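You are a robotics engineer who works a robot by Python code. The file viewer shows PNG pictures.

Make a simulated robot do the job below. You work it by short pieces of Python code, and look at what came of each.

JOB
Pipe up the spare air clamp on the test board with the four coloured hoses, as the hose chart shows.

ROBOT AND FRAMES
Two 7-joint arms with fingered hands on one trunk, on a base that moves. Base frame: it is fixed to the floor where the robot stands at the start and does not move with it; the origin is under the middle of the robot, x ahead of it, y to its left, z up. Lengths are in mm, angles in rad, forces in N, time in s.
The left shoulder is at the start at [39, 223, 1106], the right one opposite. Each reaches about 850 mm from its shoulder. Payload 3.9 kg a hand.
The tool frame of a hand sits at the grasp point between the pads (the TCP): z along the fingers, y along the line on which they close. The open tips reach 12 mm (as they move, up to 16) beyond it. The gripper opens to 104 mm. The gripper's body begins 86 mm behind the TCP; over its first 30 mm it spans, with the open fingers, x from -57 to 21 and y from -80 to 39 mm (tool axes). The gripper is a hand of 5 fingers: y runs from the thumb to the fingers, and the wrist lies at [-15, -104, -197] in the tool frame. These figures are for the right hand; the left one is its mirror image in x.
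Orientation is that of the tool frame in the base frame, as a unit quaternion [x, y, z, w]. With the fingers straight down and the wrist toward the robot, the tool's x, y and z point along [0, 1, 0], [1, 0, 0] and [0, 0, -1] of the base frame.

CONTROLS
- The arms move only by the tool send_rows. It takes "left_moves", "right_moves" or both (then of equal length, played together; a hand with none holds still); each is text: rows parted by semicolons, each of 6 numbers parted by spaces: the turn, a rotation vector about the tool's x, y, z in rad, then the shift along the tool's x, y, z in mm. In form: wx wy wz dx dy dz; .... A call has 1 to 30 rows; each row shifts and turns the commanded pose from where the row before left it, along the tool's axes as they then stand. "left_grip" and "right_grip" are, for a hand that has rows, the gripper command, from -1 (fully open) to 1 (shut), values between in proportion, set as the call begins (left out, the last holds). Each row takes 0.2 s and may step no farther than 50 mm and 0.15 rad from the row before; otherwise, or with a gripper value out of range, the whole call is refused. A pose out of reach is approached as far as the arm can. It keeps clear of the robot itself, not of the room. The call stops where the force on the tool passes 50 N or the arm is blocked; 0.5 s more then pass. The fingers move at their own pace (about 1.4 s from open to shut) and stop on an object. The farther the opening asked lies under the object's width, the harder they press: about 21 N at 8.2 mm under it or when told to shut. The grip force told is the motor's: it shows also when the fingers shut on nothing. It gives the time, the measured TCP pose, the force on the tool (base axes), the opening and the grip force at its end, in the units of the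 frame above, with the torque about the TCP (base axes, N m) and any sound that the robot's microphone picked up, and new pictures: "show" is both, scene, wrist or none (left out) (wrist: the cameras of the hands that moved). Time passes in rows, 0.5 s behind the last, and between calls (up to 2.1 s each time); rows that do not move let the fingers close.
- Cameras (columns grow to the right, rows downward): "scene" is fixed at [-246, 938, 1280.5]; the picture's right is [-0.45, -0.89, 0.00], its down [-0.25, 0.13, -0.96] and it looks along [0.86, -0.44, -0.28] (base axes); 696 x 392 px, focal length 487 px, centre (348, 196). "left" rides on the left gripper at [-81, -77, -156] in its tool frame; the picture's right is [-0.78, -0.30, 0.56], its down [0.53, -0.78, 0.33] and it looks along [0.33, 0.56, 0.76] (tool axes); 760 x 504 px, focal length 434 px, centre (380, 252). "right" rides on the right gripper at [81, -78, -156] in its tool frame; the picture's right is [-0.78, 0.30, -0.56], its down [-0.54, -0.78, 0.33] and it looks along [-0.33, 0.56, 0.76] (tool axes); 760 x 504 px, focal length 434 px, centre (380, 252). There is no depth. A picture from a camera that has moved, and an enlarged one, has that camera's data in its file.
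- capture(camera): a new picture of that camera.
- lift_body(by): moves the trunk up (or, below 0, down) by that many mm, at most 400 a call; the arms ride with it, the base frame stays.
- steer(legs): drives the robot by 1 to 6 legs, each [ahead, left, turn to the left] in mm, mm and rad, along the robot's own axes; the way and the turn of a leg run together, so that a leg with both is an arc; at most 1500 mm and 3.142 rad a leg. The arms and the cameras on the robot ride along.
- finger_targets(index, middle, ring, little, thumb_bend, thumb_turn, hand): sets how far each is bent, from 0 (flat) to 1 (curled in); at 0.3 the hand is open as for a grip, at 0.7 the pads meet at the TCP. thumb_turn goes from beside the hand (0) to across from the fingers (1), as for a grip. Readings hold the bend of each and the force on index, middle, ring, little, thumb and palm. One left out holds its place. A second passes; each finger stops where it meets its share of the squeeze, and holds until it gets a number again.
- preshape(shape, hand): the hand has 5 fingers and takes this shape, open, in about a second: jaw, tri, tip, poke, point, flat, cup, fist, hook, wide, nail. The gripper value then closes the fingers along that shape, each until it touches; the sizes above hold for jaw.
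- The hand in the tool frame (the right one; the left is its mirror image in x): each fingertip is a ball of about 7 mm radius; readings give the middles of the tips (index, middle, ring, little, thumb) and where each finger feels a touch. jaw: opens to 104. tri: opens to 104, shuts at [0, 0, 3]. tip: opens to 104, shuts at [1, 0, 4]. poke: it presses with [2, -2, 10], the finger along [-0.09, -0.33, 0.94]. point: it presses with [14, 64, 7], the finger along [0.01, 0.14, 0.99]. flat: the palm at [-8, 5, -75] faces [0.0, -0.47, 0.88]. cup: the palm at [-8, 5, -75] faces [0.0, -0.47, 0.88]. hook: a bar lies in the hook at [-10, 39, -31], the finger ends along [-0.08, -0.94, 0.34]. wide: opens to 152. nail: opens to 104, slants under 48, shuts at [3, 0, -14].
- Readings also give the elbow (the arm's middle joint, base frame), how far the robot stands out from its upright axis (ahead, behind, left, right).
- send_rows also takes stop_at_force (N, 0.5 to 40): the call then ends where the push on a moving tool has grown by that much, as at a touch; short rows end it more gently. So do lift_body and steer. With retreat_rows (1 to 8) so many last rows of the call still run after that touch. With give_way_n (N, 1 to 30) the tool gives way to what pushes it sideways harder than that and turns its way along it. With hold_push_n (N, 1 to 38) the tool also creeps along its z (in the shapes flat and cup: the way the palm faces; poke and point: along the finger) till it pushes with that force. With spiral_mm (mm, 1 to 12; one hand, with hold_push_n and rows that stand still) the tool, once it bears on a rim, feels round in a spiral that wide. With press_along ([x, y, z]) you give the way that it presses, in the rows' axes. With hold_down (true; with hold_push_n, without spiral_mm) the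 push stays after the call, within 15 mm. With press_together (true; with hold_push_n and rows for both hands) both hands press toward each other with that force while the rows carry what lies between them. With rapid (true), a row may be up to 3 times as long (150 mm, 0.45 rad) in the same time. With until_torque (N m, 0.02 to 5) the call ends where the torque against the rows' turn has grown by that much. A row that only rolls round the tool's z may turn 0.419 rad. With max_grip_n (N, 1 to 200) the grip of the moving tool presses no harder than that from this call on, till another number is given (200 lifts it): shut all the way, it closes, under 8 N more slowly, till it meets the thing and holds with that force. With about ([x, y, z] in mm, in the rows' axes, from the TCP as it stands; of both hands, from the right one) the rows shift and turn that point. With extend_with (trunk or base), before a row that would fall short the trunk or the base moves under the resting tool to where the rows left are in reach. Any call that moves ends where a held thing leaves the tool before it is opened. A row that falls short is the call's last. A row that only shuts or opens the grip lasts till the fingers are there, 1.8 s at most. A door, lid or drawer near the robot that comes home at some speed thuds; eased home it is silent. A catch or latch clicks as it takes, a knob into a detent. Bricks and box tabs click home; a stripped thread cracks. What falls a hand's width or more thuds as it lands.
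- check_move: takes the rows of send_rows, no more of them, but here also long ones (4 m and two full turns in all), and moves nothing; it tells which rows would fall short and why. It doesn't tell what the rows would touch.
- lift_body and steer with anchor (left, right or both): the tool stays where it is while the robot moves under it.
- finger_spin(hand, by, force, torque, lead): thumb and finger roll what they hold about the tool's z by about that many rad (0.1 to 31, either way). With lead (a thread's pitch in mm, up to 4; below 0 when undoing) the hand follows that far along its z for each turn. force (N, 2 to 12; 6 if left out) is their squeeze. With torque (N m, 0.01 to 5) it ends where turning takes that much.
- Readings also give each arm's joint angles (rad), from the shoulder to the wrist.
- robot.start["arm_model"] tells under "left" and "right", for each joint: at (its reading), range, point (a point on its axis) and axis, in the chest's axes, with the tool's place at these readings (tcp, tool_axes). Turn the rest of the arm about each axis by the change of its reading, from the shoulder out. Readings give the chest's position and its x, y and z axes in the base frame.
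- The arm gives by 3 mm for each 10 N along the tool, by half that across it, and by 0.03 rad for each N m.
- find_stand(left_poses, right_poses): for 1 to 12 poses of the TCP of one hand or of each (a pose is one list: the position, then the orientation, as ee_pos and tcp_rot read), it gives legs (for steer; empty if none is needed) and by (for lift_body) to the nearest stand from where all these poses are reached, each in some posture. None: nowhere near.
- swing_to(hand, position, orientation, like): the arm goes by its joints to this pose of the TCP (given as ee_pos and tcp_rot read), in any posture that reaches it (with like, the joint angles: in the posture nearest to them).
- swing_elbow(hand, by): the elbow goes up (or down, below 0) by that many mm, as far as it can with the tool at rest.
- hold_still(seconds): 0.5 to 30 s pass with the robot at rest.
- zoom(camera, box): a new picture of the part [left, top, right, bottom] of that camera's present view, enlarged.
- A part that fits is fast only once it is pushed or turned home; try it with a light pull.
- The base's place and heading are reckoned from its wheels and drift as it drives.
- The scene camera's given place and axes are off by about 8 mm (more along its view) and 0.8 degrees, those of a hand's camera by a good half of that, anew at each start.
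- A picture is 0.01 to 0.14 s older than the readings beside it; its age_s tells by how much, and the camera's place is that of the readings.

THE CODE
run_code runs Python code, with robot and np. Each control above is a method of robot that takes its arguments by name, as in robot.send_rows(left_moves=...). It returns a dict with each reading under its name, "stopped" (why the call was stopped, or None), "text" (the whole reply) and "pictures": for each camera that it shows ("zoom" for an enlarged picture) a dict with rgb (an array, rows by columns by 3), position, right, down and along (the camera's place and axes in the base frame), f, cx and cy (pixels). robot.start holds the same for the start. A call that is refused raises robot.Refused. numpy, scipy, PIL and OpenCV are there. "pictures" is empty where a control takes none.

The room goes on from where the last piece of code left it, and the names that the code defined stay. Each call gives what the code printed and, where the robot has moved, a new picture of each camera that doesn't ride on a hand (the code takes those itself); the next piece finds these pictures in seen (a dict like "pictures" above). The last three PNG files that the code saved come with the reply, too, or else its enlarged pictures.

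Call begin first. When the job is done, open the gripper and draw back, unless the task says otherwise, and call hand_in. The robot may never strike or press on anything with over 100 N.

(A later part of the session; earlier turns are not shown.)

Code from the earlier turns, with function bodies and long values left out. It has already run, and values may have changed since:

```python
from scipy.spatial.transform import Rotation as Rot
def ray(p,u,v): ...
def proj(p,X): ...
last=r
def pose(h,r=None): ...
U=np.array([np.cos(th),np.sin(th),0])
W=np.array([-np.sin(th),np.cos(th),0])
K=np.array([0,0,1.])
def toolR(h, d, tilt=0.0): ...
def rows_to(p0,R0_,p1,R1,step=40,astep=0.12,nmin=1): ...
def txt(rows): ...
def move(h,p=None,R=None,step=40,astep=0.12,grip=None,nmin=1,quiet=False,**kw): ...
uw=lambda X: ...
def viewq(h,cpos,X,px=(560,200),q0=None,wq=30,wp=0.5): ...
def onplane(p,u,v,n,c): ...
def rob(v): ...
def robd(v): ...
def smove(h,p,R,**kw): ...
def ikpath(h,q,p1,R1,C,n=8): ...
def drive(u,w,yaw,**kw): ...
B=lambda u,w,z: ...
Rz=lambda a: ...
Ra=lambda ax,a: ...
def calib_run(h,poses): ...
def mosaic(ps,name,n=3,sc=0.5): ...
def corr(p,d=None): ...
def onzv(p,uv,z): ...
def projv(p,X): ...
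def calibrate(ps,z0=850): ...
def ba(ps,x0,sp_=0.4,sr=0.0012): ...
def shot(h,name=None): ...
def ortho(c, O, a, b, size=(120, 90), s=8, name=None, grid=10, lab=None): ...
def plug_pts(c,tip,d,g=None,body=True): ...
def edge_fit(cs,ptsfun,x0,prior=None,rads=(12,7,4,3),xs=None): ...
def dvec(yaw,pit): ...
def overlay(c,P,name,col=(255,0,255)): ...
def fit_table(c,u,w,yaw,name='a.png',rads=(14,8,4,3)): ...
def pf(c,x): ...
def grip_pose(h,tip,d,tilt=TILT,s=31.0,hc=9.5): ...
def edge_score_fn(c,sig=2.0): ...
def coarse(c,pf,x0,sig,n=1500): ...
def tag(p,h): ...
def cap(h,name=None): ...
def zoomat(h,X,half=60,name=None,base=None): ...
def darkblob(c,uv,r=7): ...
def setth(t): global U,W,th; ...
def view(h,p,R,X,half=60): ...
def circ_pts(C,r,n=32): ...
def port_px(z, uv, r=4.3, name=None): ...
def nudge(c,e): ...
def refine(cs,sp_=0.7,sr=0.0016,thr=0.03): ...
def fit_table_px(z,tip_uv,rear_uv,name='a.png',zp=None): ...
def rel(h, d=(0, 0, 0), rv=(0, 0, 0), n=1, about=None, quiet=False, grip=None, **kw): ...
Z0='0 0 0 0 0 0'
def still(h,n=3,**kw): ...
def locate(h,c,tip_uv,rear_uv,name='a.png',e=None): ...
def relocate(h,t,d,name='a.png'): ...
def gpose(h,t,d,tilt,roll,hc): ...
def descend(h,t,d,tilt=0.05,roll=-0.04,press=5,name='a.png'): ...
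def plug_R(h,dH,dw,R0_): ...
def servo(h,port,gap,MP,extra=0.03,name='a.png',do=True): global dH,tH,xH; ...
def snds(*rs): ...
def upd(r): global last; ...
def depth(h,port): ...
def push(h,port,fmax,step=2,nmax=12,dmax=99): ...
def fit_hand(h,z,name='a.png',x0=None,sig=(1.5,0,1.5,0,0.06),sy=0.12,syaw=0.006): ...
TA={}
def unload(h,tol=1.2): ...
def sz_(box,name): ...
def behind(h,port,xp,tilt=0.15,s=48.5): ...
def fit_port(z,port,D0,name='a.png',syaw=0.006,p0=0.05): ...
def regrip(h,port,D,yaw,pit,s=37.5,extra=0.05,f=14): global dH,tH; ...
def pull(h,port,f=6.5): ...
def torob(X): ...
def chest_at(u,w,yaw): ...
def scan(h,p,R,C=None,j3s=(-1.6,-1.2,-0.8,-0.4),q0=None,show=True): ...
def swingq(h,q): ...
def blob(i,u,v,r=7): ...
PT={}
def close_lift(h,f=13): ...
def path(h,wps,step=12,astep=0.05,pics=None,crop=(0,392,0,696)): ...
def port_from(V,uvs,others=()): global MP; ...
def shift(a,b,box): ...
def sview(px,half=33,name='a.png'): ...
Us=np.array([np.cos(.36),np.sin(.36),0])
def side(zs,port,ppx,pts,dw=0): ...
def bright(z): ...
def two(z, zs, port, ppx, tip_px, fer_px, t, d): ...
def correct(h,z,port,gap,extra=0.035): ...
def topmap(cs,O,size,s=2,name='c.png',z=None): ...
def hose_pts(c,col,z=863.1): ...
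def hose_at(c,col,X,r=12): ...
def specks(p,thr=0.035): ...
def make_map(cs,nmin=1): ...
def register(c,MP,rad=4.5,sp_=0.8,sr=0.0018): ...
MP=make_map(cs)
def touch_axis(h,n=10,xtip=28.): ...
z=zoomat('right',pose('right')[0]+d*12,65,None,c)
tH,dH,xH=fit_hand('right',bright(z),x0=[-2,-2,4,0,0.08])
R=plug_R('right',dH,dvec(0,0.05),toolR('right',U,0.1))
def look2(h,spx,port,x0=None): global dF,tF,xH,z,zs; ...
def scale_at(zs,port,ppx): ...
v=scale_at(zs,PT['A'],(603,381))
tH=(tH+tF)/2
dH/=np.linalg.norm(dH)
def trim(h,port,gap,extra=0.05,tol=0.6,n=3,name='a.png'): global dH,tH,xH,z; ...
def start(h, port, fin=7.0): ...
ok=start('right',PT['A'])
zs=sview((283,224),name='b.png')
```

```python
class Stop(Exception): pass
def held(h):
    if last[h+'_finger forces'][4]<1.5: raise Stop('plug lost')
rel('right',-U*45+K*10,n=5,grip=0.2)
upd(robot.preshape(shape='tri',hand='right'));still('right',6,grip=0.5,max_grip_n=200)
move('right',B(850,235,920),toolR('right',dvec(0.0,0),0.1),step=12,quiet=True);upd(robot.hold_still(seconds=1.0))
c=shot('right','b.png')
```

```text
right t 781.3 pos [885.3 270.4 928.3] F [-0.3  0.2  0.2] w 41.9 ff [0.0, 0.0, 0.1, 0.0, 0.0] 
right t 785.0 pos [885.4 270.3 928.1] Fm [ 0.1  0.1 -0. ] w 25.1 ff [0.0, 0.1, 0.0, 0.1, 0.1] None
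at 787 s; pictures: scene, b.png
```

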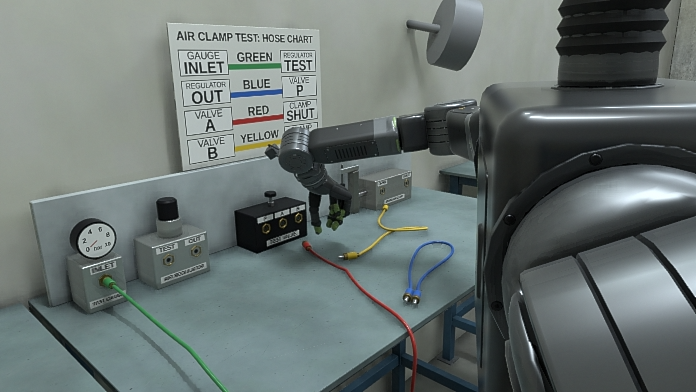

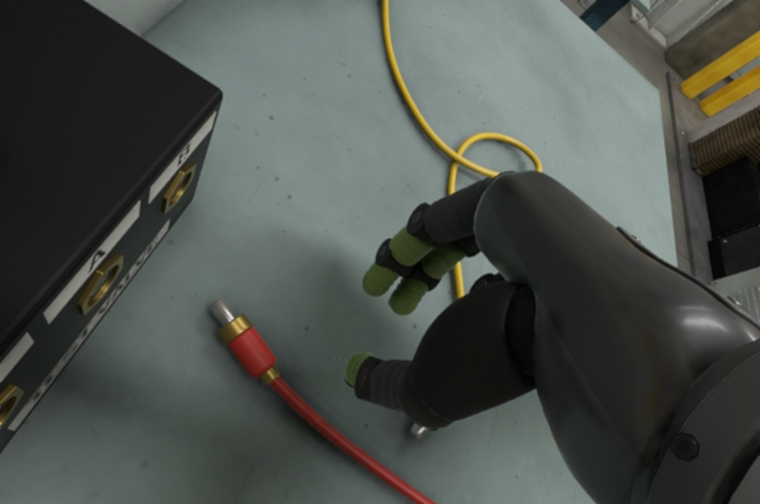

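```python
def pick(h,t,d,tilt=0.05,roll=0.012,f=11):
    global tH,dH,xH
    r=descend(h,t,d,tilt=tilt,roll=roll,press=4)
    if r is None: raise Stop('no reach')
    t,d=r;still(h,3)
    for i in range(4):
        if last[h+'_mean force'][2]>5.5:break
        rel(h,-K*1.1,n=2,quiet=True);upd(robot.send_rows(**{h+'_moves':Z0+';'+Z0}));print('  press',last[h+'_mean force'][2],last[h+'_finger forces'])
    still(h,6,grip=1,max_grip_n=7);still(h,3,grip=1,max_grip_n=f)
    rel(h,K*9,n=5,quiet=True);still(h,2);print(last[h+'_fingertips']);held(h)
    TA[h]=touch_axis(h,n=5,xtip=29.5)
    c=shot(h);z=zoomat(h,pose(h)[0]+d*12,65,None,c);sg=1 if h=='right' else -1
    fit_hand(h,bright(z),x0=[-sg*1.5,-2,4,0,0.04],sy=3,syaw=0.2,name=None)
    tH,dH,xH=fit_hand(h,bright(z),x0=[-sg*1.5,-2,4,0,0.04],sy=0.25,syaw=0.012)
    return z
t,d=locate('right',c,(215,303),(263,368),name=None)
zp=pick('right',t,d)
```

```text
plug [916.176 244.368  -0.458   0.064   0.004] score 0.82 med 0.44
plug [916.264 243.793  -0.47    0.105  -0.005] score 0.83 med 0.66
correct [-0.041 -1.918 -7.834] [-0.002  0.004 -0.016]
right t 792.8 pos [889.2 255.5 873.7] F [ 0.   0.  -0.5] w 25.1 ff [0.0, 0.0, 0.1, 0.1, 0.1] 
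  NEW stopped in row 10 (right hand) the force on the tool changed by as much as was asked; the commanded pose now lies on the row's line, as far along as the tool got
right t 795.3 pos [888.6 256.5 872.4] F [-0.1  0.7  2.1] w 27.3 ff [0.1, 2.3, 0.0, 0.0, 0.1] stopped in row 10 (right hand): the force on the tool changed by as much as was asked; the commanded pose now lies on the row's line, as far along as the tool got
[None, [-13.5, 18.3, 12.8], None, None, None] [[9.6, 20.5, 4.4], [-8.8, 19.2, 4.2], [-25.6, -6.7, -55.3], [-36.0, -8.3, -61.9], [0.5, -19.8, 2.3]]
right t 796.2 pos [889.  256.1 872.4] Fm [-0.   0.7  2.5] w 25.2 ff [0.0, 2.3, 0.1, 0.1, 0.0] [None, [-11.8, 18.1, 11.9], None, None, None] 
  press 3.69 [0.0, 3.3, 0.1, 0.0, 0.0, 0.1]
  press 4.97 [0.1, 4.4, 0.0, 0.0, 0.0, 0.0]
  press 7.62 [0.0, 7.4, 0.0, 0.0, 0.1, 0.0]
right t 801.5 pos [888.7 257.9 872.7] Fm [-0.1  0.   7.4] w 10.3 ff [3.6, 5.4, 0.0, 0.0, 11.4] [[9.6, 7.7, 3.9], [-10.7, 9.0, 6.9], None, None, [2.0, -11.1, 7.0]] 
right t 802.2 pos [888.8 257.8 872.6] Fm [0.4 0.7 6.9] w 9.5 ff [8.7, 5.7, 0.0, 0.1, 14.0] [[8.5, 9.2, 6.1], [-9.8, 9.0, 4.3], None, None, [1.6, -9.6, 4.6]] 
right t 804.0 pos [889.  256.2 876.8] Fm [-0.1 -0.2 -0.4] w 9.2 ff [5.6, 4.8, 0.0, 0.0, 10.2] [[10.3, 6.7, 4.3], [-9.4, 7.4, 3.2], None, None, [0.1, -6.9, 2.5]] 
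[[9.3, 11.7, 4.2], [-8.9, 12.2, 2.8], [-25.1, -3.8, -66.0], [-36.1, -5.7, -69.8], [-0.1, -11.9, 3.4]]
touch [[9.0, 7.2, 3.7], [-9.2, 8.5, 2.8], [0.0, -6.7, 3.9]] y 0.47 yaw -0.087 pen -0.19 z 3.5
in hand [-0.059 -1.047  2.165 -0.072  0.016] score 0.74 med 0.09 tip [30.858 -3.263  2.665]
in hand [-0.225 -0.405  3.348 -0.088 -0.012] score 0.72 med 0.19 tip [30.653 -3.12   2.991]
at 807 s; pictures: scene, a.png
```

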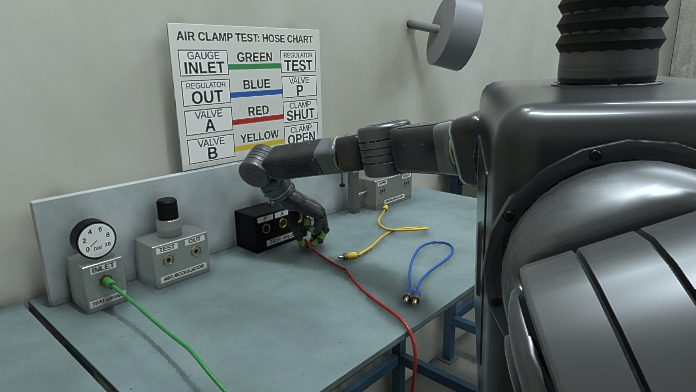

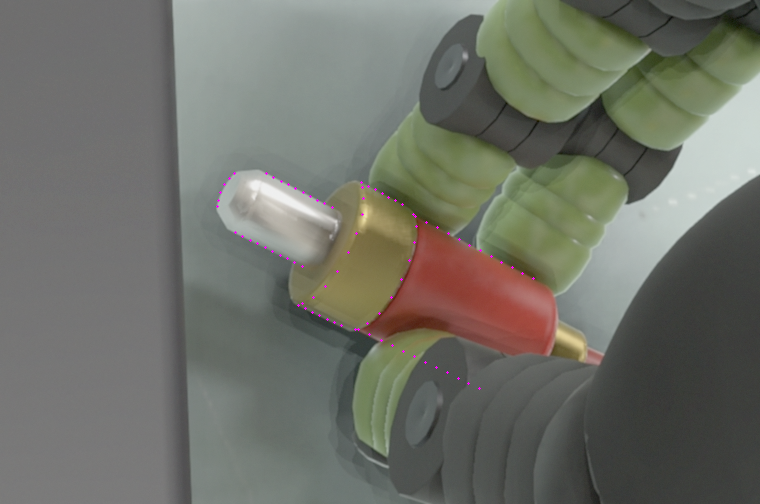

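```python
R=toolR('right',dvec(-0.06,0),0.09)
smove('right',PT['A']-U*20-R@tH,R,step=8,astep=0.06);held('right')
look2('right',(283,224),PT['A']);print(last['right_touch'])
```

```text
right t 808.6 pos [746.5, 577.7, 915.0] F [-1.7, 0.2, 0.0] w 8.6 g 11.1 ff [5.8, 4.3, 0.1, 0.0, 10.4, 0.0] q [1.389, 1.089, -1.485, 1.072, 0.953, -1.723, 2.157] stop: None
reg 32 of 66 [-0.6 -1.4 -0.   0.8  0.8 -1.1] med 0.14
in hand [-0.395 -0.066  4.039 -0.081 -0.024] score 0.68 med 0.24 tip [30.494 -2.582  3.3  ]
one-view tip [-19.74   -1.015  -0.147] dir [0.994 0.02  0.109] tilt 0.085
[[9.1, 6.5, 4.9], [-9.5, 8.1, 3.2], None, None, [-0.6, -5.9, 4.6]]
at 809 s; pictures: scene, b.png, a.png
```

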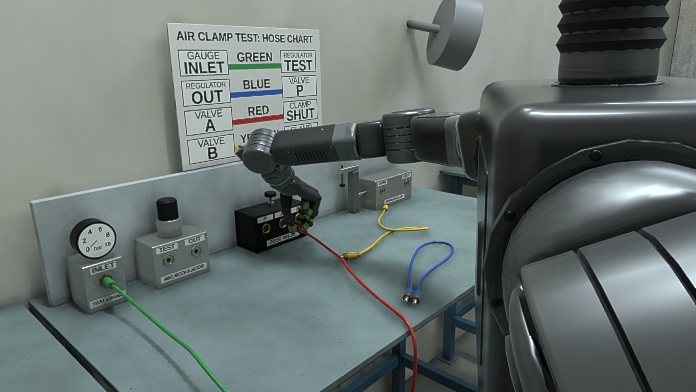

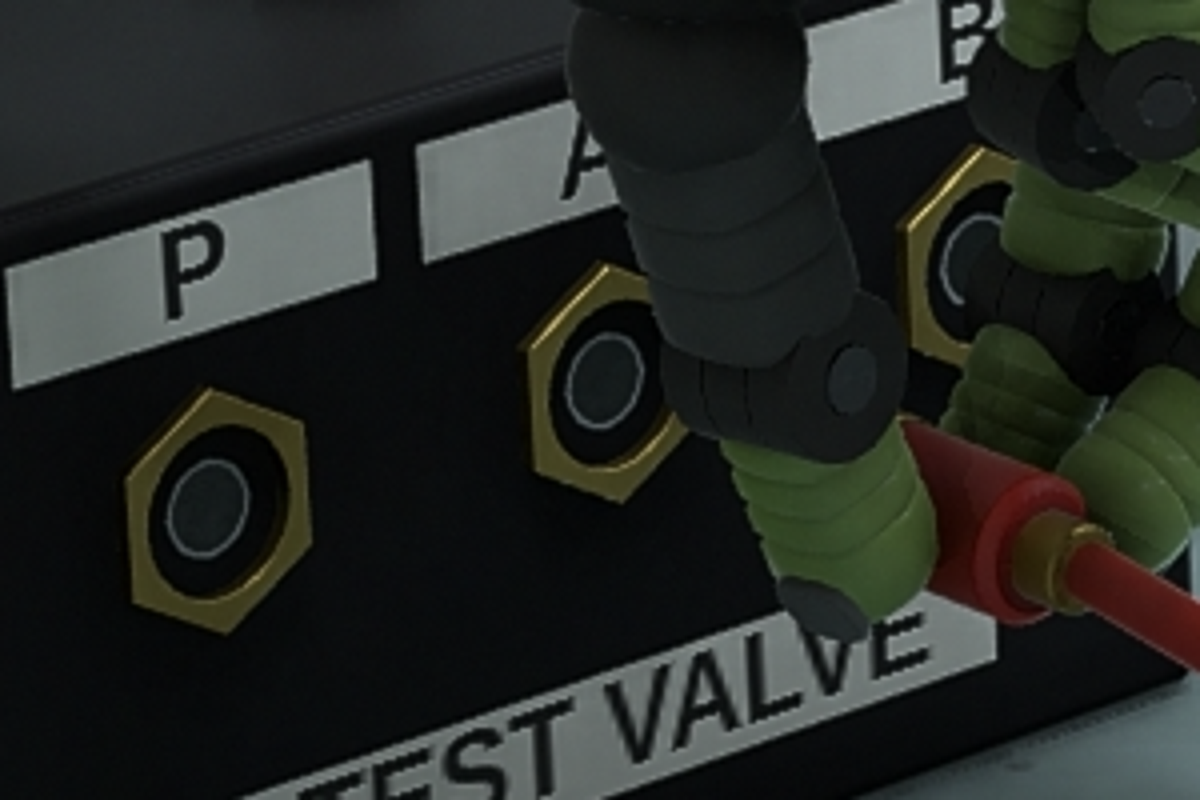

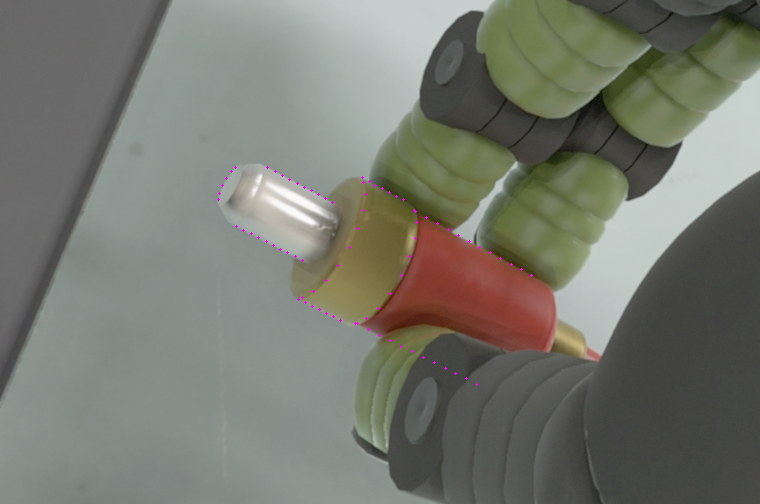

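```python
def rel(h,d=(0,0,0),rv=(0,0,0),n=1,about=None,quiet=False,grip=None,**kw):
    R=pose(h)[1];d=np.array(d,float);rv=np.array(rv,float)
    p1=d.copy();Rn=Rot.from_rotvec(rv).as_matrix()
    if about is not None: p1=p1+R@about-Rn@R@about
    rows=rows_to(np.zeros(3),R,p1,Rn@R,1e9,1e9,n);a={h+'_moves':txt(rows)}
    if grip is not None:a[h+'_grip']=grip
    r=upd(robot.send_rows(**a,**kw))
    if not quiet or r['stopped']: print(h,'t',r['time'],'pos',uw(pose(h)[0]).round(1),'F',uw(np.array(r[h+'_force'])).round(1),'w',r[h+'_gripper_width'],'ff',r[h+'_finger forces'][:5],r['stopped'] or '')
    if r['stopped'] and 'left the tool' in r['stopped']: raise Stop(r['stopped'])
    return r
t2,d2=two(z,zs,PT['A'],(603,381),(1086-v[0],567-v[0]*0.39),(1086,567),tF,dF)
tH=(t2+tF)/2;dH=d2+dF;dH/=np.linalg.norm(dH)
correct('right',z,PT['A'],10,extra=0.065)
trim('right',PT['A'],10);held('right')
rel('right',U*7,n=3)
ok=start('right',PT['A']);print(ok,last.get('right_touch'))
zs=sview((283,224),name='b.png')
```

```text
two-view tip [-20.089  -1.624  -1.464] dir [ 1.    -0.019  0.025] tool [30.073 -1.943  4.581] [ 0.997 -0.041  0.06 ]
err [9.914 1.319 0.805] rv [ 0.     0.002 -0.   ]
right t 810.3 pos [912.4 272.2 917.2] F [ 0.1  0.9 -0.2] w 8.6 ff [5.8, 4.5, 0.1, 0.1, 10.5] 
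reg 23 of 50 [-0.9 -0.4  0.1  0.4  0.1  0.9] med 0.1
   trim err [ 0.3 -0.1 -0.1] dir [0.998 0.001 0.066]
right t 811.9 pos [920.  273.3 916.7] F [-1.2  1.  -0.8] w 8.6 ff [6.0, 4.2, 0.1, 0.1, 10.4] 
  depth -3.4 F [-1.   0.3 -0.6] ff [5.9, 4.3, 0.0, 0.0, 10.1] 
  depth -1.2 F [-1.1  0.1 -0.2] ff [5.7, 4.3, 0.0, 0.0, 10.2] 
  depth 0.0 F [-1.4  0.8 -0.9] ff [5.6, 4.3, 0.0, 0.0, 9.9] 
  depth 1.8 F [-1.3  0.8 -0.6] ff [5.7, 4.4, 0.1, 0.0, 10.1] 
  depth 2.9 F [-2.4  1.1 -0.3] ff [5.7, 4.4, 0.1, 0.0, 10.1] 
  depth 4.6 F [-2.8  0.1 -0.5] ff [5.9, 4.5, 0.1, 0.2, 10.0] 
True [[9.5, 7.0, 3.4], [-9.7, 6.9, 2.7], None, None, [-1.4, -8.3, 2.9]]
at 820 s; pictures: scene, b.png
```

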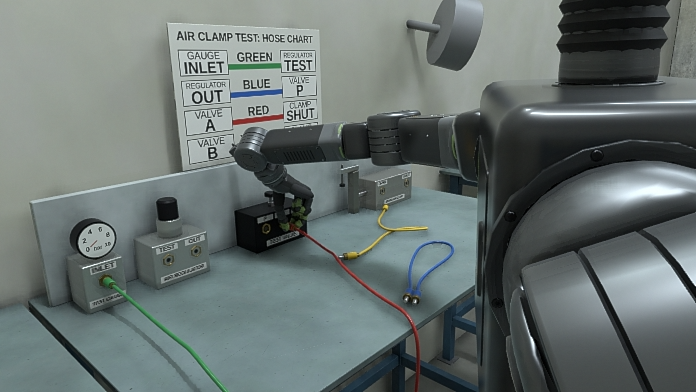

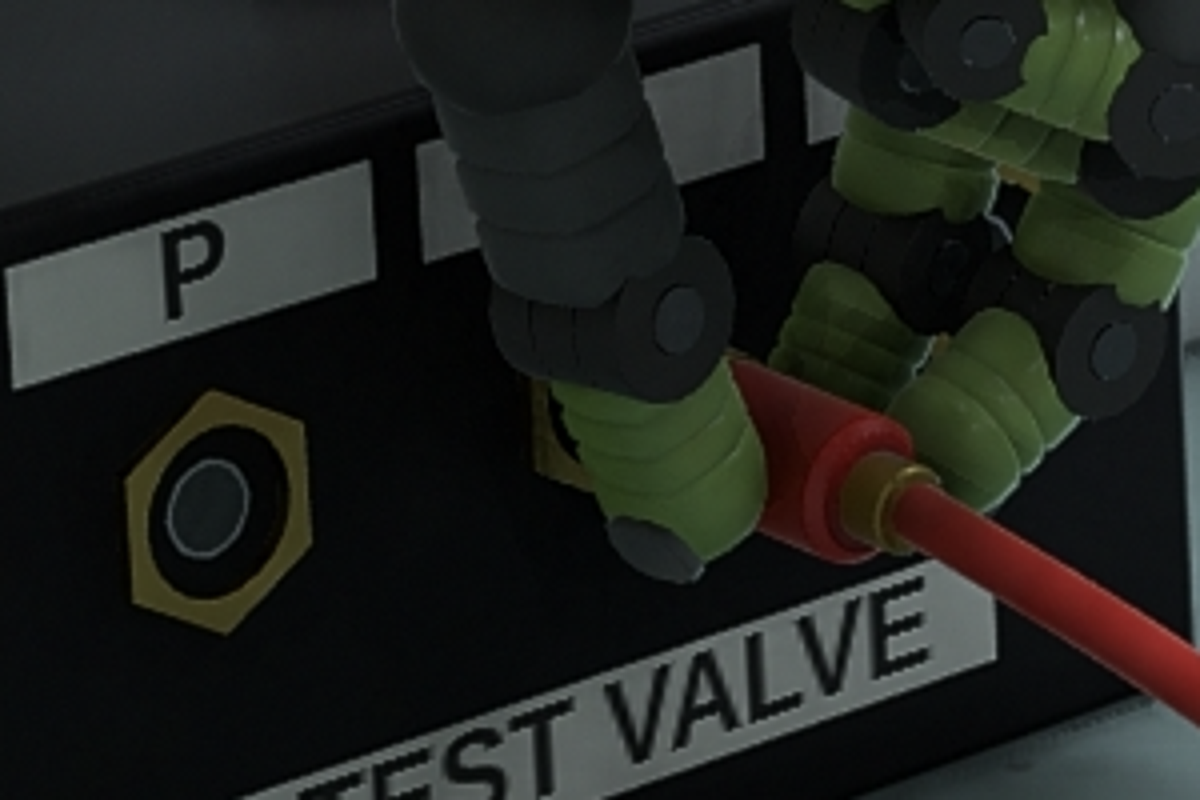

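```python
def push(h,port,fmax,step=2,nmax=12,dmax=99):
    for i in range(nmax):
        r=rel(h,U*step,n=2,quiet=True);r2=upd(robot.send_rows(**{h+'_moves':Z0+';'+Z0}))
        F=uw(np.array(last[h+'_mean force']));print('  depth',depth(h,port),'F',F.round(1),'ff',last[h+'_finger forces'],'T',uw(np.array(last[h+'_wrist_torque'])).round(2),snds(r,r2),r['stopped'] or '')
        if snds(r,r2): return True
        if -F[0]>fmax or depth(h,port)>dmax or r['stopped']:break
    return False
still('right',3,grip=1,max_grip_n=200)
rel('right',U*2.5+K*1.3,n=2)
push('right',PT['A'],12.5,dmax=11)
print(last.get('right_touch'));zs=sview((283,224),name='b.png')
```

```text
right t 821.3 pos [927.9 272.3 918. ] Fm [-3.1 -0.2 -0.2] w 9.2 ff [10.6, 8.9, 0.0, 0.0, 18.8] [[9.2, 6.2, 2.9], [-9.1, 7.6, 2.9], None, None, [-0.5, -6.5, 3.3]] 
right t 822.0 pos [929.8 272.  917.7] F [-6.2  0.3 -0.9] w 9.2 ff [10.2, 8.9, 0.1, 0.0, 18.8] 
  depth 7.9 F [-6.8 -0.3 -1.4] ff [10.5, 8.9, 0.0, 0.0, 18.9, 0.1] T [-0.02  0.02 -0.02] [] 
  depth 8.9 F [-7.7  1.3 -1.1] ff [10.1, 9.2, 0.0, 0.0, 19.4, 0.0] T [ 0.    0.04 -0.01] [] 
  depth 10.5 F [-10.4   0.9  -1. ] ff [10.6, 8.9, 0.1, 0.0, 19.5, 0.0] T [-0.    0.04 -0.01] [] 
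  depth 10.7 F [-12.9   0.4  -1. ] ff [11.5, 9.1, 0.1, 0.0, 20.4, 0.0] T [0.01 0.06 0.01] [] 
[[7.4, 6.8, 3.5], [-9.0, 8.0, 2.6], None, None, [-0.4, -7.1, 2.8]]
at 827 s; pictures: scene, b.png
```

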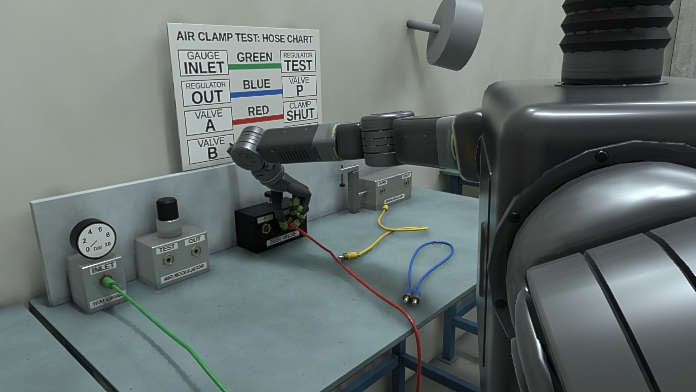

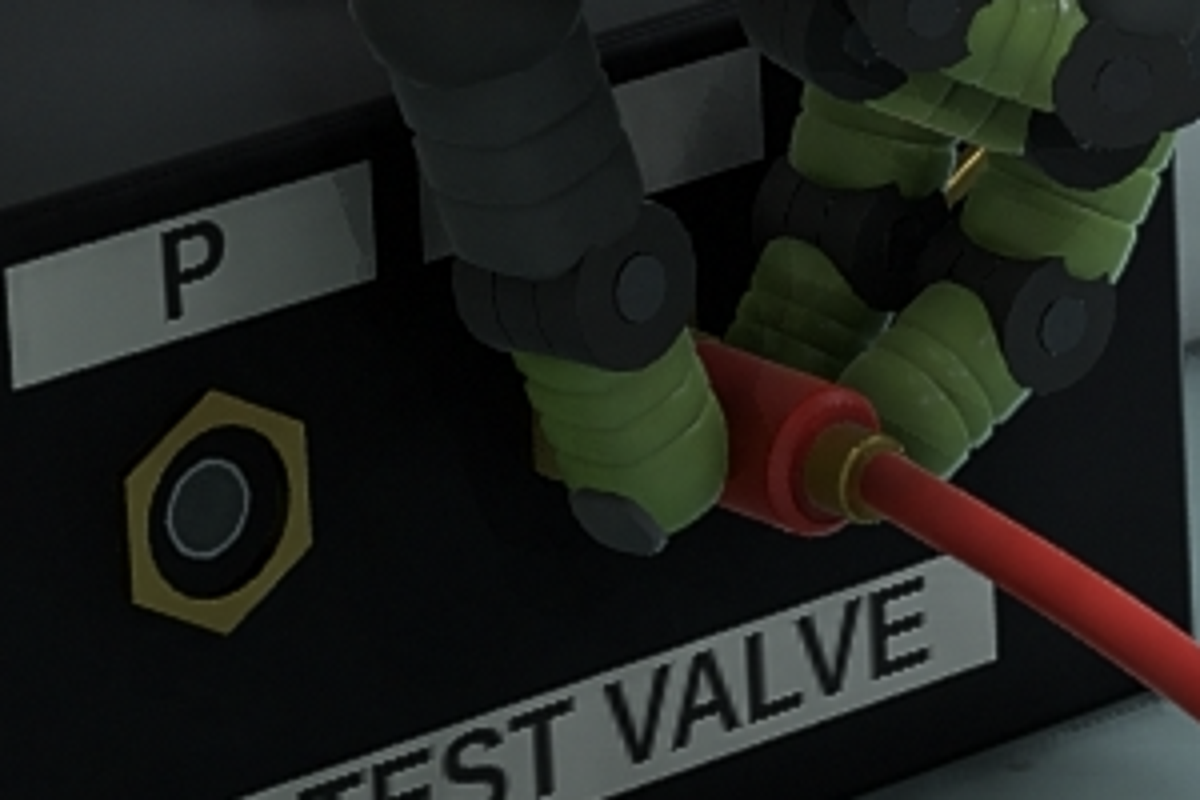

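```python
ok=push('right',PT['A'],19,step=2,nmax=3,dmax=14)
print(ok,last.get('right_touch'));zs=sview((283,224),name='b.png')
```

```text
depth 10.2 F [-15.4   1.3  -0.6] ff [11.1, 9.0, 0.1, 0.0, 21.0, 0.0] T [ 0.01  0.05 -0.01] [] 
  depth 16.0 F [-12.7   1.1   0.5] ff [11.0, 8.6, 0.1, 0.0, 21.0, 0.1] T [-0.    0.04  0.01] [] 
False [[8.0, 6.5, 4.5], [-8.6, 8.6, 3.2], None, None, [0.2, -6.6, 2.3]]
at 829 s; pictures: scene, b.png
```

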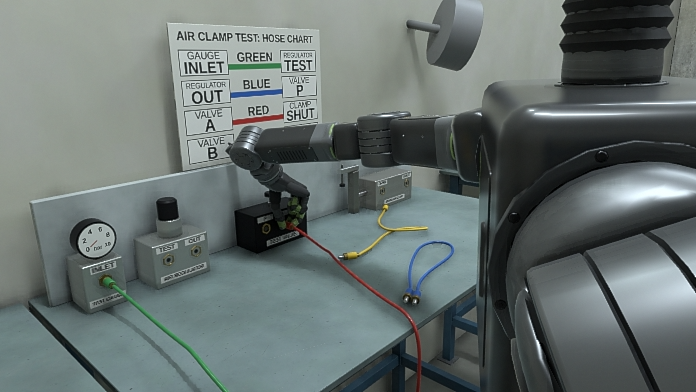

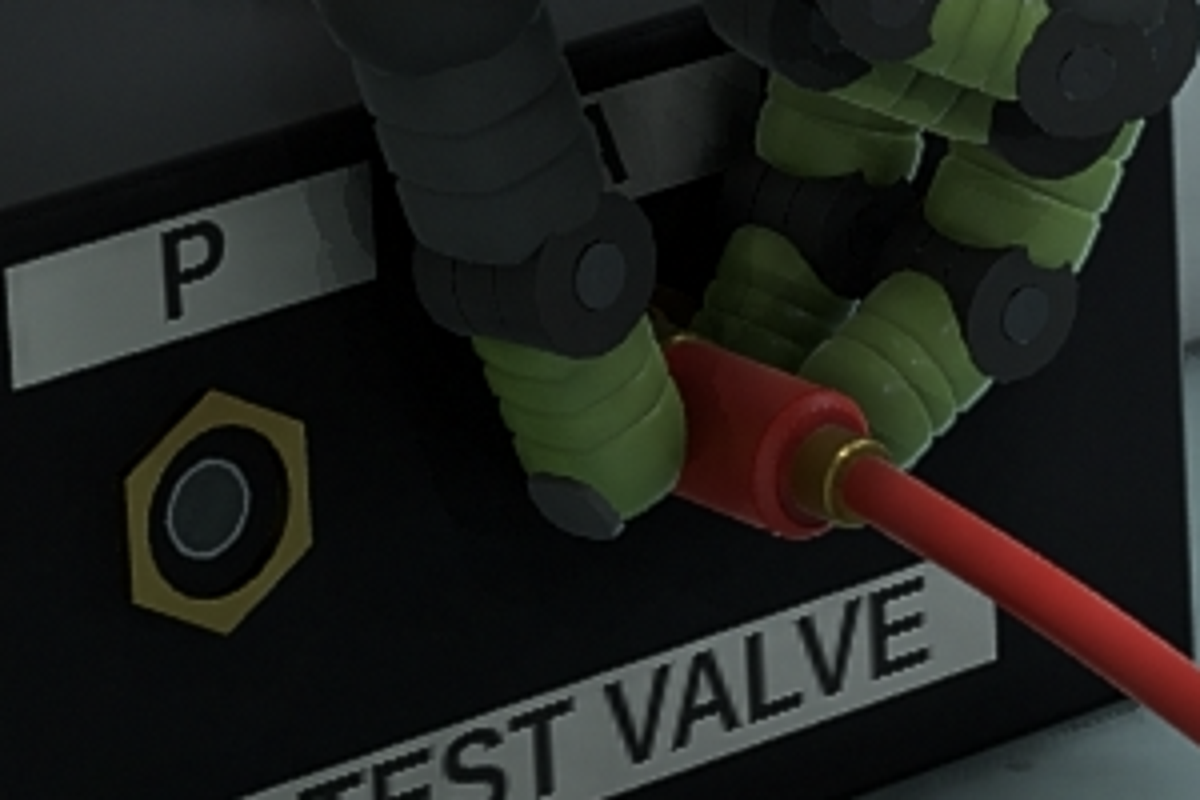

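```python
import inspect
h='right';port=PT['A'];print(uw(port),tH,dH)
unload(h)
still(h,3)
zs=sview((283,224),name='b.png');c=shot(h,'a.png')
print(uw(pose(h)[1][:,0]),uw(pose(h)[1][:,1]),uw(pose(h)[1][:,2]),last['right_fingertips'])
```

```text
[953.7   273.729 914.9  ] [30.283 -2.263  3.94 ] [ 0.998 -0.061  0.018]
unloaded [-1.6  0.7  1. ] [937.395 275.229 918.2  ]
right t 832.9 pos [937.4 275.2 918.2] Fm [-0.4  1.4  2. ] w 7.8 ff [10.2, 8.3, 0.0, 0.0, 20.0] [[8.1, 6.3, 4.0], [-8.5, 6.7, 2.9], None, None, [1.0, -8.5, 4.4]] 
[ 0.995 -0.059  0.085] [-0.059 -0.998 -0.003] [ 0.085 -0.002 -0.996] [[8.0, 11.0, 5.0], [-9.3, 12.3, 2.9], [-25.1, -3.8, -66.0], [-36.1, -5.7, -69.8], [0.2, -12.2, 2.7]]
at 833 s; pictures: scene, b.png, a.png
```

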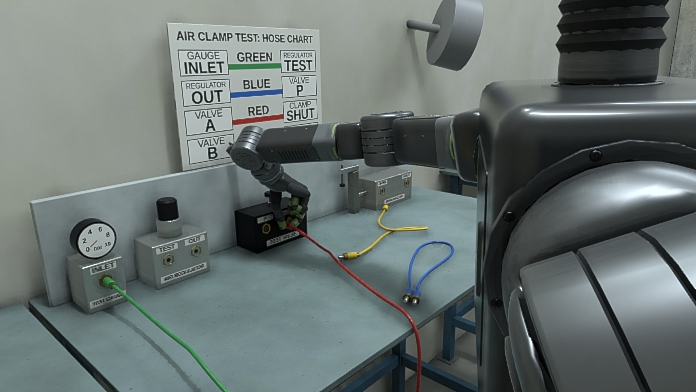

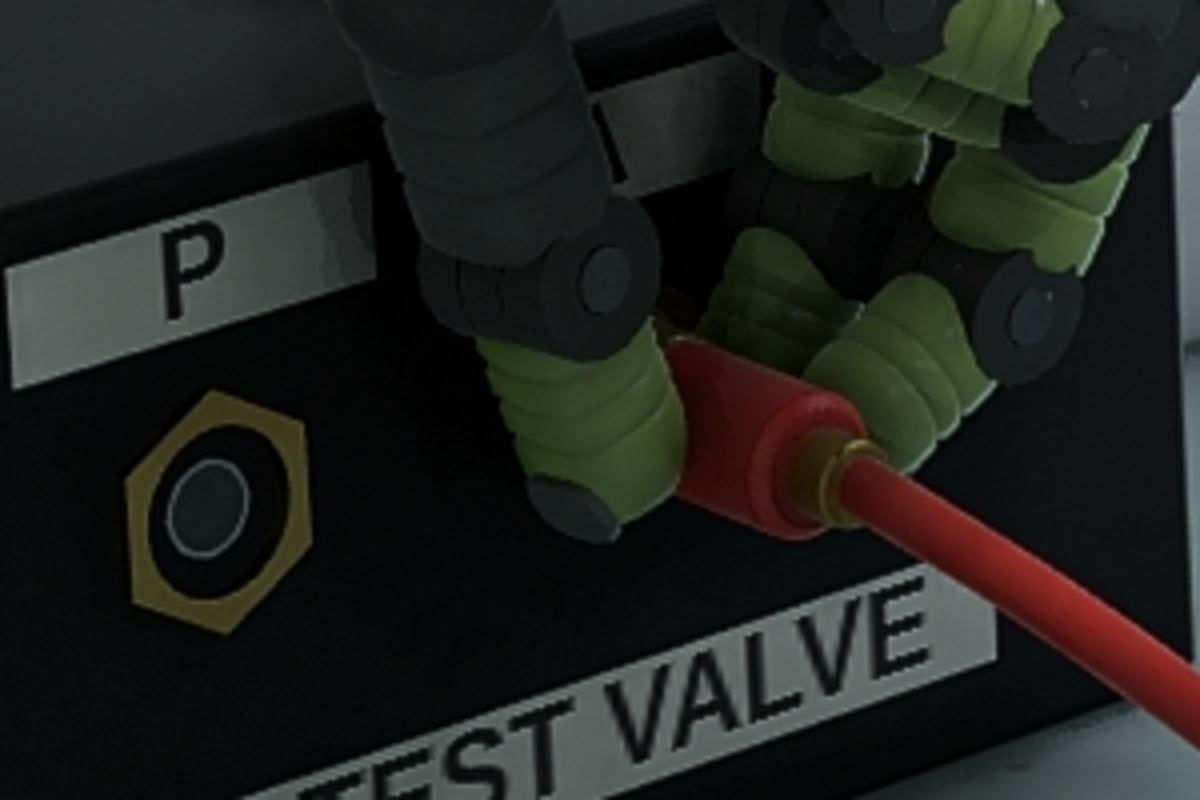

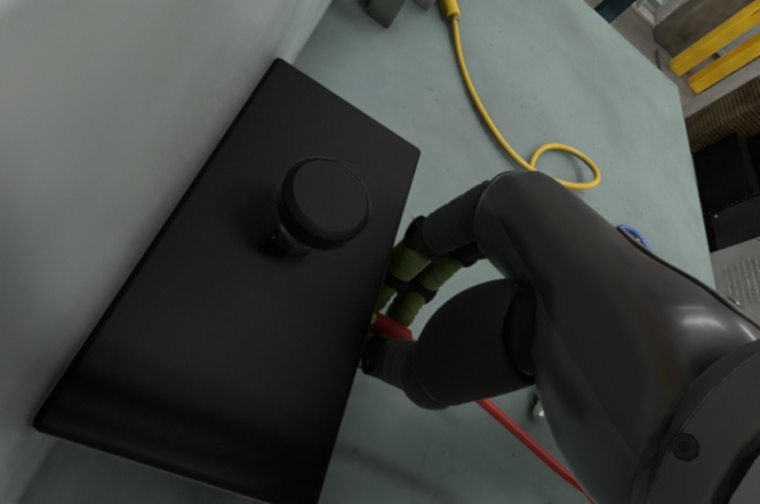

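```python
still(h,4,grip=0.62)
zs=sview((283,224),name='a.png')
p,R=pose(h)
rel(h,-U*14.0+W*(0.6)-K*1.0,n=4)
still(h,2)
zs=sview((283,224),name='b.png')
print(last['right_fingertips'])
```

```text
right t 834.9 pos [938.3 273.3 918.2] Fm [0.2 0.1 0.6] w 20.3 ff [0.0, 0.0, 0.0, 0.0, 0.0] None 
right t 836.2 pos [923.7 273.8 917.1] F [-0.   0.2  0.2] w 20.3 ff [0.0, 0.0, 0.0, 0.1, 0.1] 
right t 836.6 pos [923.8 273.7 917.1] Fm [ 0.1 -0.1 -0.3] w 20.3 ff [0.0, 0.1, 0.0, 0.1, 0.0] None 
[[8.9, 17.6, 4.9], [-8.8, 17.1, 3.2], [-25.5, -6.6, -56.5], [-36.3, -8.2, -61.8], [-0.4, -18.1, 2.8]]
at 837 s; pictures: scene, a.png, b.png
```

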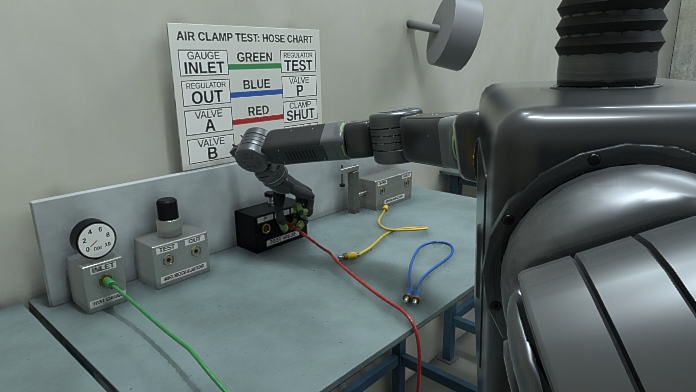

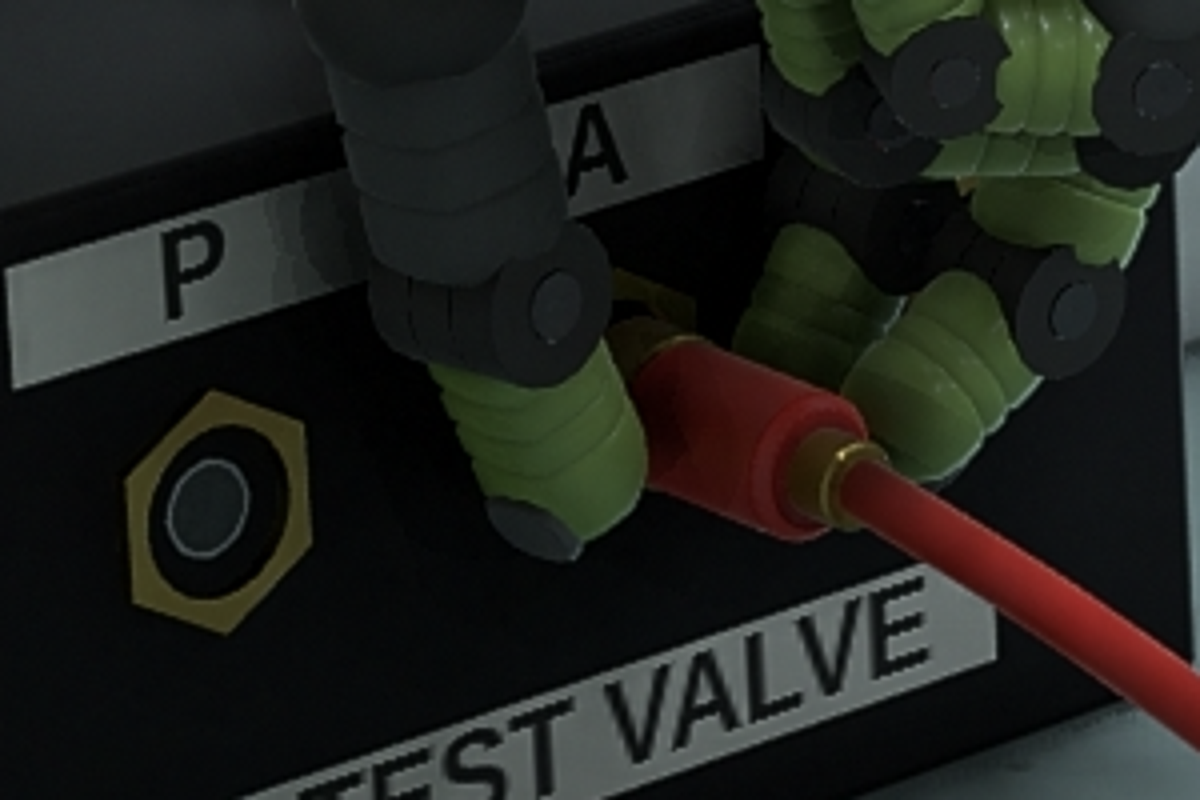

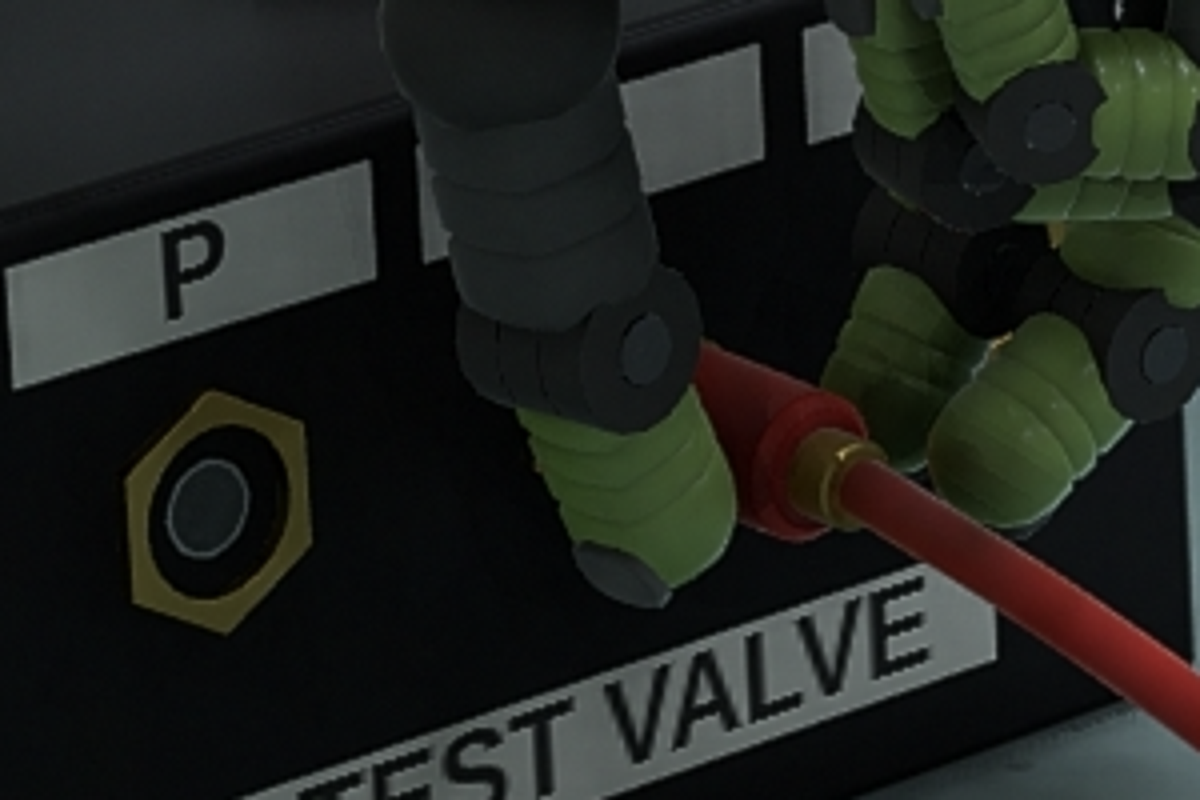

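```python
rel(h,W*0.6-U*0.4,n=2,quiet=True)
still(h,6,grip=1,max_grip_n=14);print(last['right_fingertips'])
still(h,4,grip=1,max_grip_n=200);print(last['right_fingertips'])
zs=sview((283,224),name='b.png')
p,R=pose(h);tH=R.T@(port+U*7.5-p);print(tH)
```

```text
right t 839.0 pos [923.9 273.4 917.1] Fm [-0.2 -0.5  0.2] w 8.9 ff [7.5, 4.6, 0.0, 0.1, 12.8] [[8.1, 6.5, 3.8], [-9.2, 2.9, 2.6], None, None, [0.3, -8.6, 1.9]] 
[[9.4, 10.0, 3.8], [-10.5, 7.5, 4.1], [-23.6, -7.1, -62.7], [-35.7, -6.9, -68.7], [-0.3, -13.0, 2.0]]
right t 840.1 pos [923.2 272.2 916.1] Fm [-1.3 -1.5 -0.1] w 4.4 ff [11.4, 11.5, 0.1, 0.1, 21.2] [[6.8, 5.7, 3.9], [-4.2, 3.4, 2.8], None, None, [1.7, -9.0, 2.9]] 
[[6.8, 10.4, 3.6], [-5.6, 7.4, 4.1], [-25.3, -4.0, -65.8], [-37.4, -5.3, -70.6], [0.1, -14.4, 2.5]]
[37.605 -3.926  4.458]
at 840 s; pictures: scene, b.png
```

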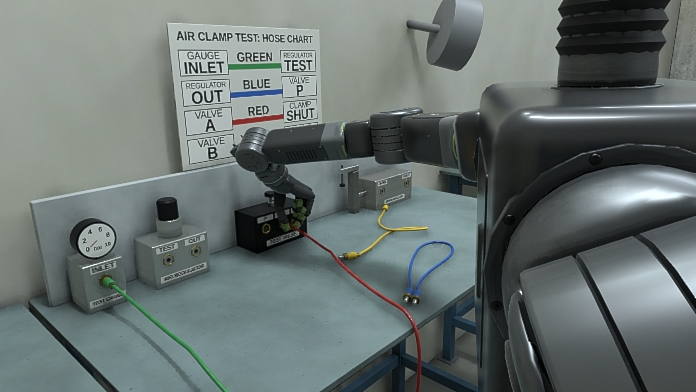

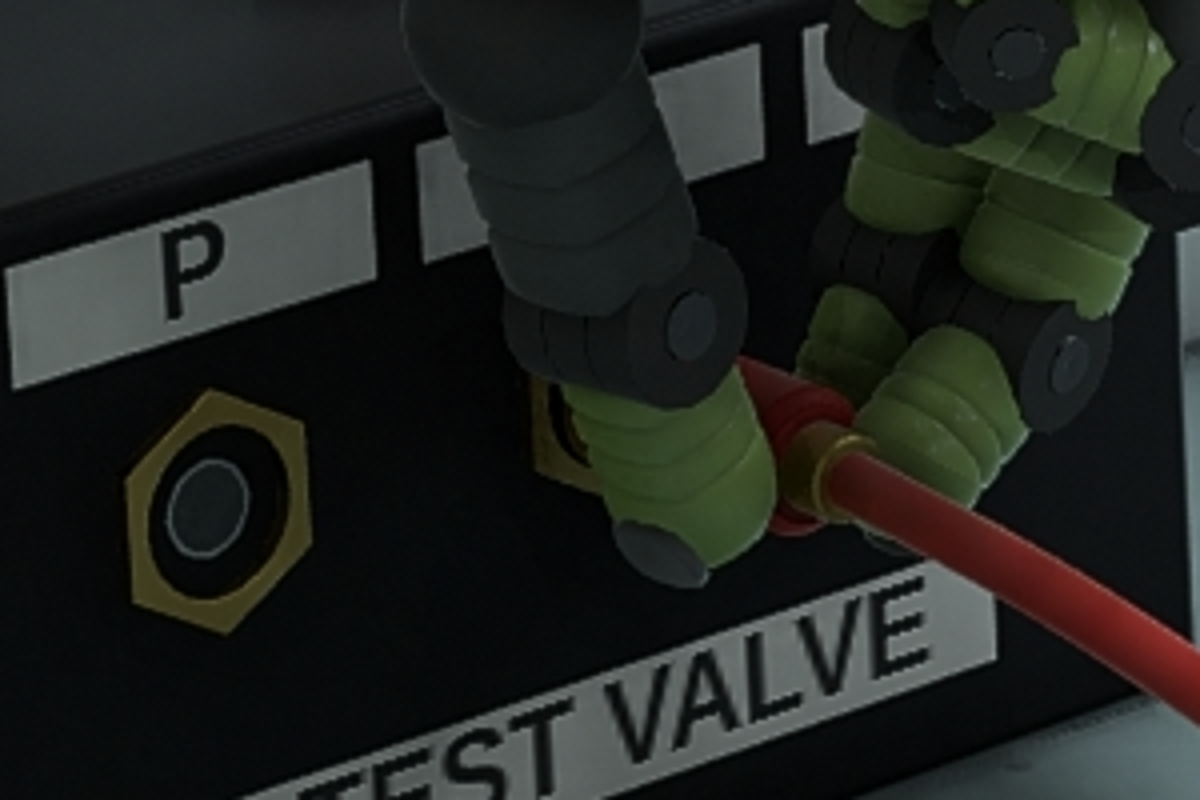

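```python
ok=push(h,port,21,step=2,nmax=10,dmax=16)
print(ok,last['right_touch'],uw(pose(h)[0]))
zs=sview((283,224),name='b.png')
```

```text
depth 7.9 F [-4.7 -1.9  0.2] ff [11.3, 11.6, 0.0, 0.0, 20.8, 0.0] T [-0.05  0.02 -0.01] [] 
  depth 7.3 F [-8.6 -0.8 -0.1] ff [11.3, 13.1, 0.1, 0.0, 21.4, 0.1] T [ 0.    0.   -0.06] [] 
  depth 7.7 F [-12.5  -1.2   0.1] ff [11.2, 15.0, 0.0, 0.0, 21.7, 0.0] T [ 0.02  0.03 -0.05] [] 
  depth 7.4 F [-16.   -1.6  -0.1] ff [11.3, 16.9, 0.0, 0.0, 22.0, 0.0] T [ 0.02  0.   -0.05] [] 
  NEW heard snap
  depth 13.3 F [-13.6  -2.5  -0.1] ff [11.6, 16.8, 0.0, 0.0, 21.5, 0.1] T [ 0.01  0.02 -0.12] ['heard: snap'] 
True [[6.1, 4.9, 4.1], [-3.9, 3.9, 4.1], None, None, [-0.8, -8.8, 2.7]] [929.027 273.502 917.2  ]
at 846 s; pictures: scene, b.png
```

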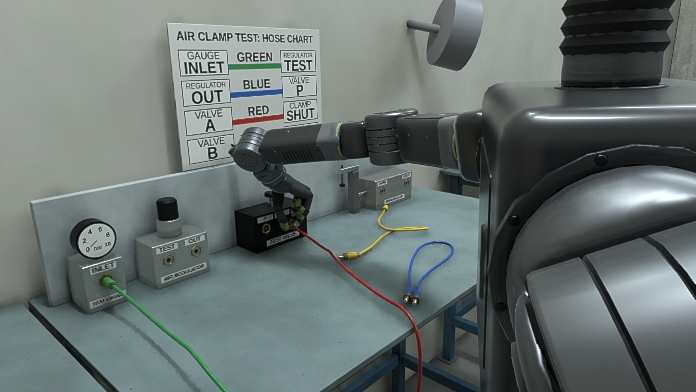

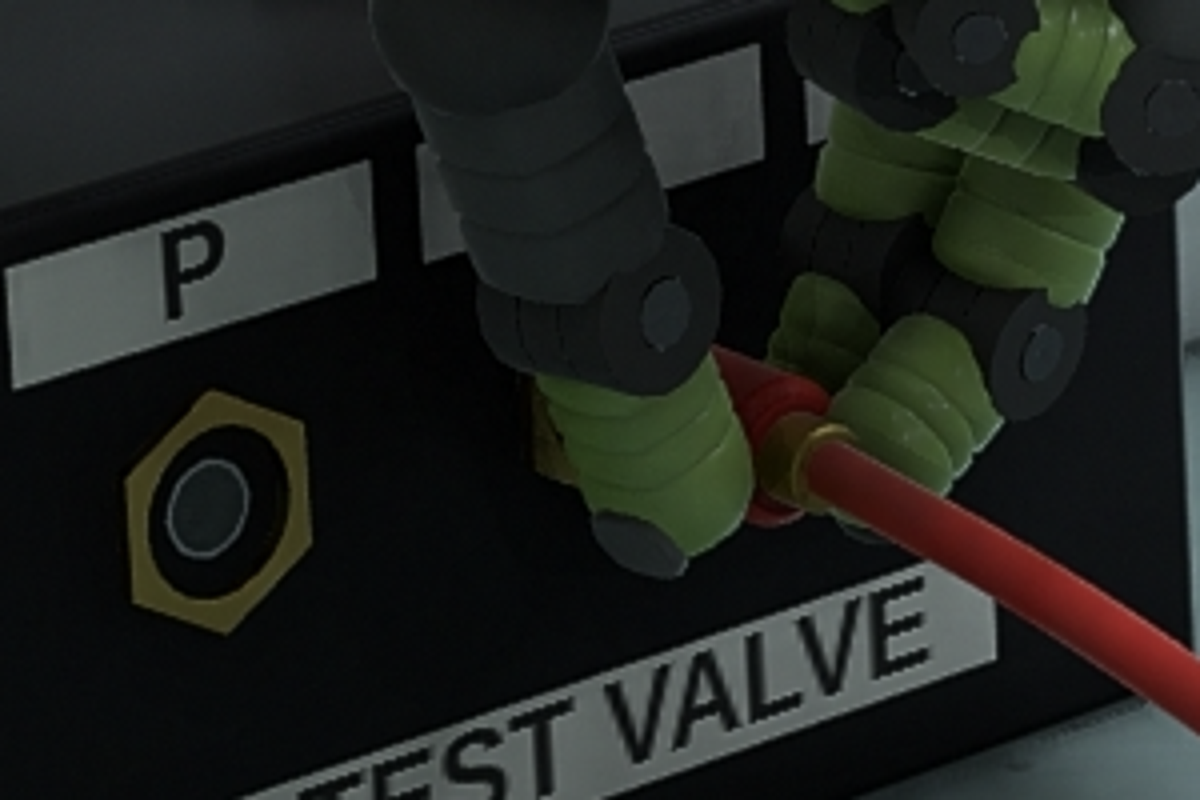

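```python
unload(h);pull(h,port);unload(h)
still(h,4,grip=0.5)
zs=sview((283,224),name='a.png')
p,R=pose(h)
move(h,p+K*25-U*3,R,step=6,quiet=True)
move(h,p+K*110-U*40,R,step=20)
zs=sview((283,224),name='b.png')
c=shot(h,'c.png')
```

```text
unloaded [-0.9 -2.7  0.2] [926.464 273.518 917.6  ]
  pull depth 10.7 [ 0.7 -2.4 -0.1] []
  pull depth 10.2 [ 4.4 -3.2  0.7] []
  pull depth 9.8 [ 5.8 -3.8 -0.2] []
  pull depth 8.6 [ 8.7 -3.5  0.1] []
unloaded [-0.7 -2.6  1.6] [924.986 273.012 918.   ]
right t 858.7 pos [924.8 274.7 916.9] Fm [-0.1 -0.8  0.3] w 27.2 ff [0.1, 0.1, 0.0, 0.0, 0.0] None 
right t 861.7 pos [728.0, 570.9, 1026.3] F [-0.5, -0.3, -0.1] w 27.2 g 0.1 ff [0.0, 0.1, 0.0, 0.0, 0.0, 0.0] q [1.609, 1.162, -1.473, 1.225, 0.935, -1.962, 2.087] stop: None
at 862 s; pictures: scene, a.png, b.png, c.png
```

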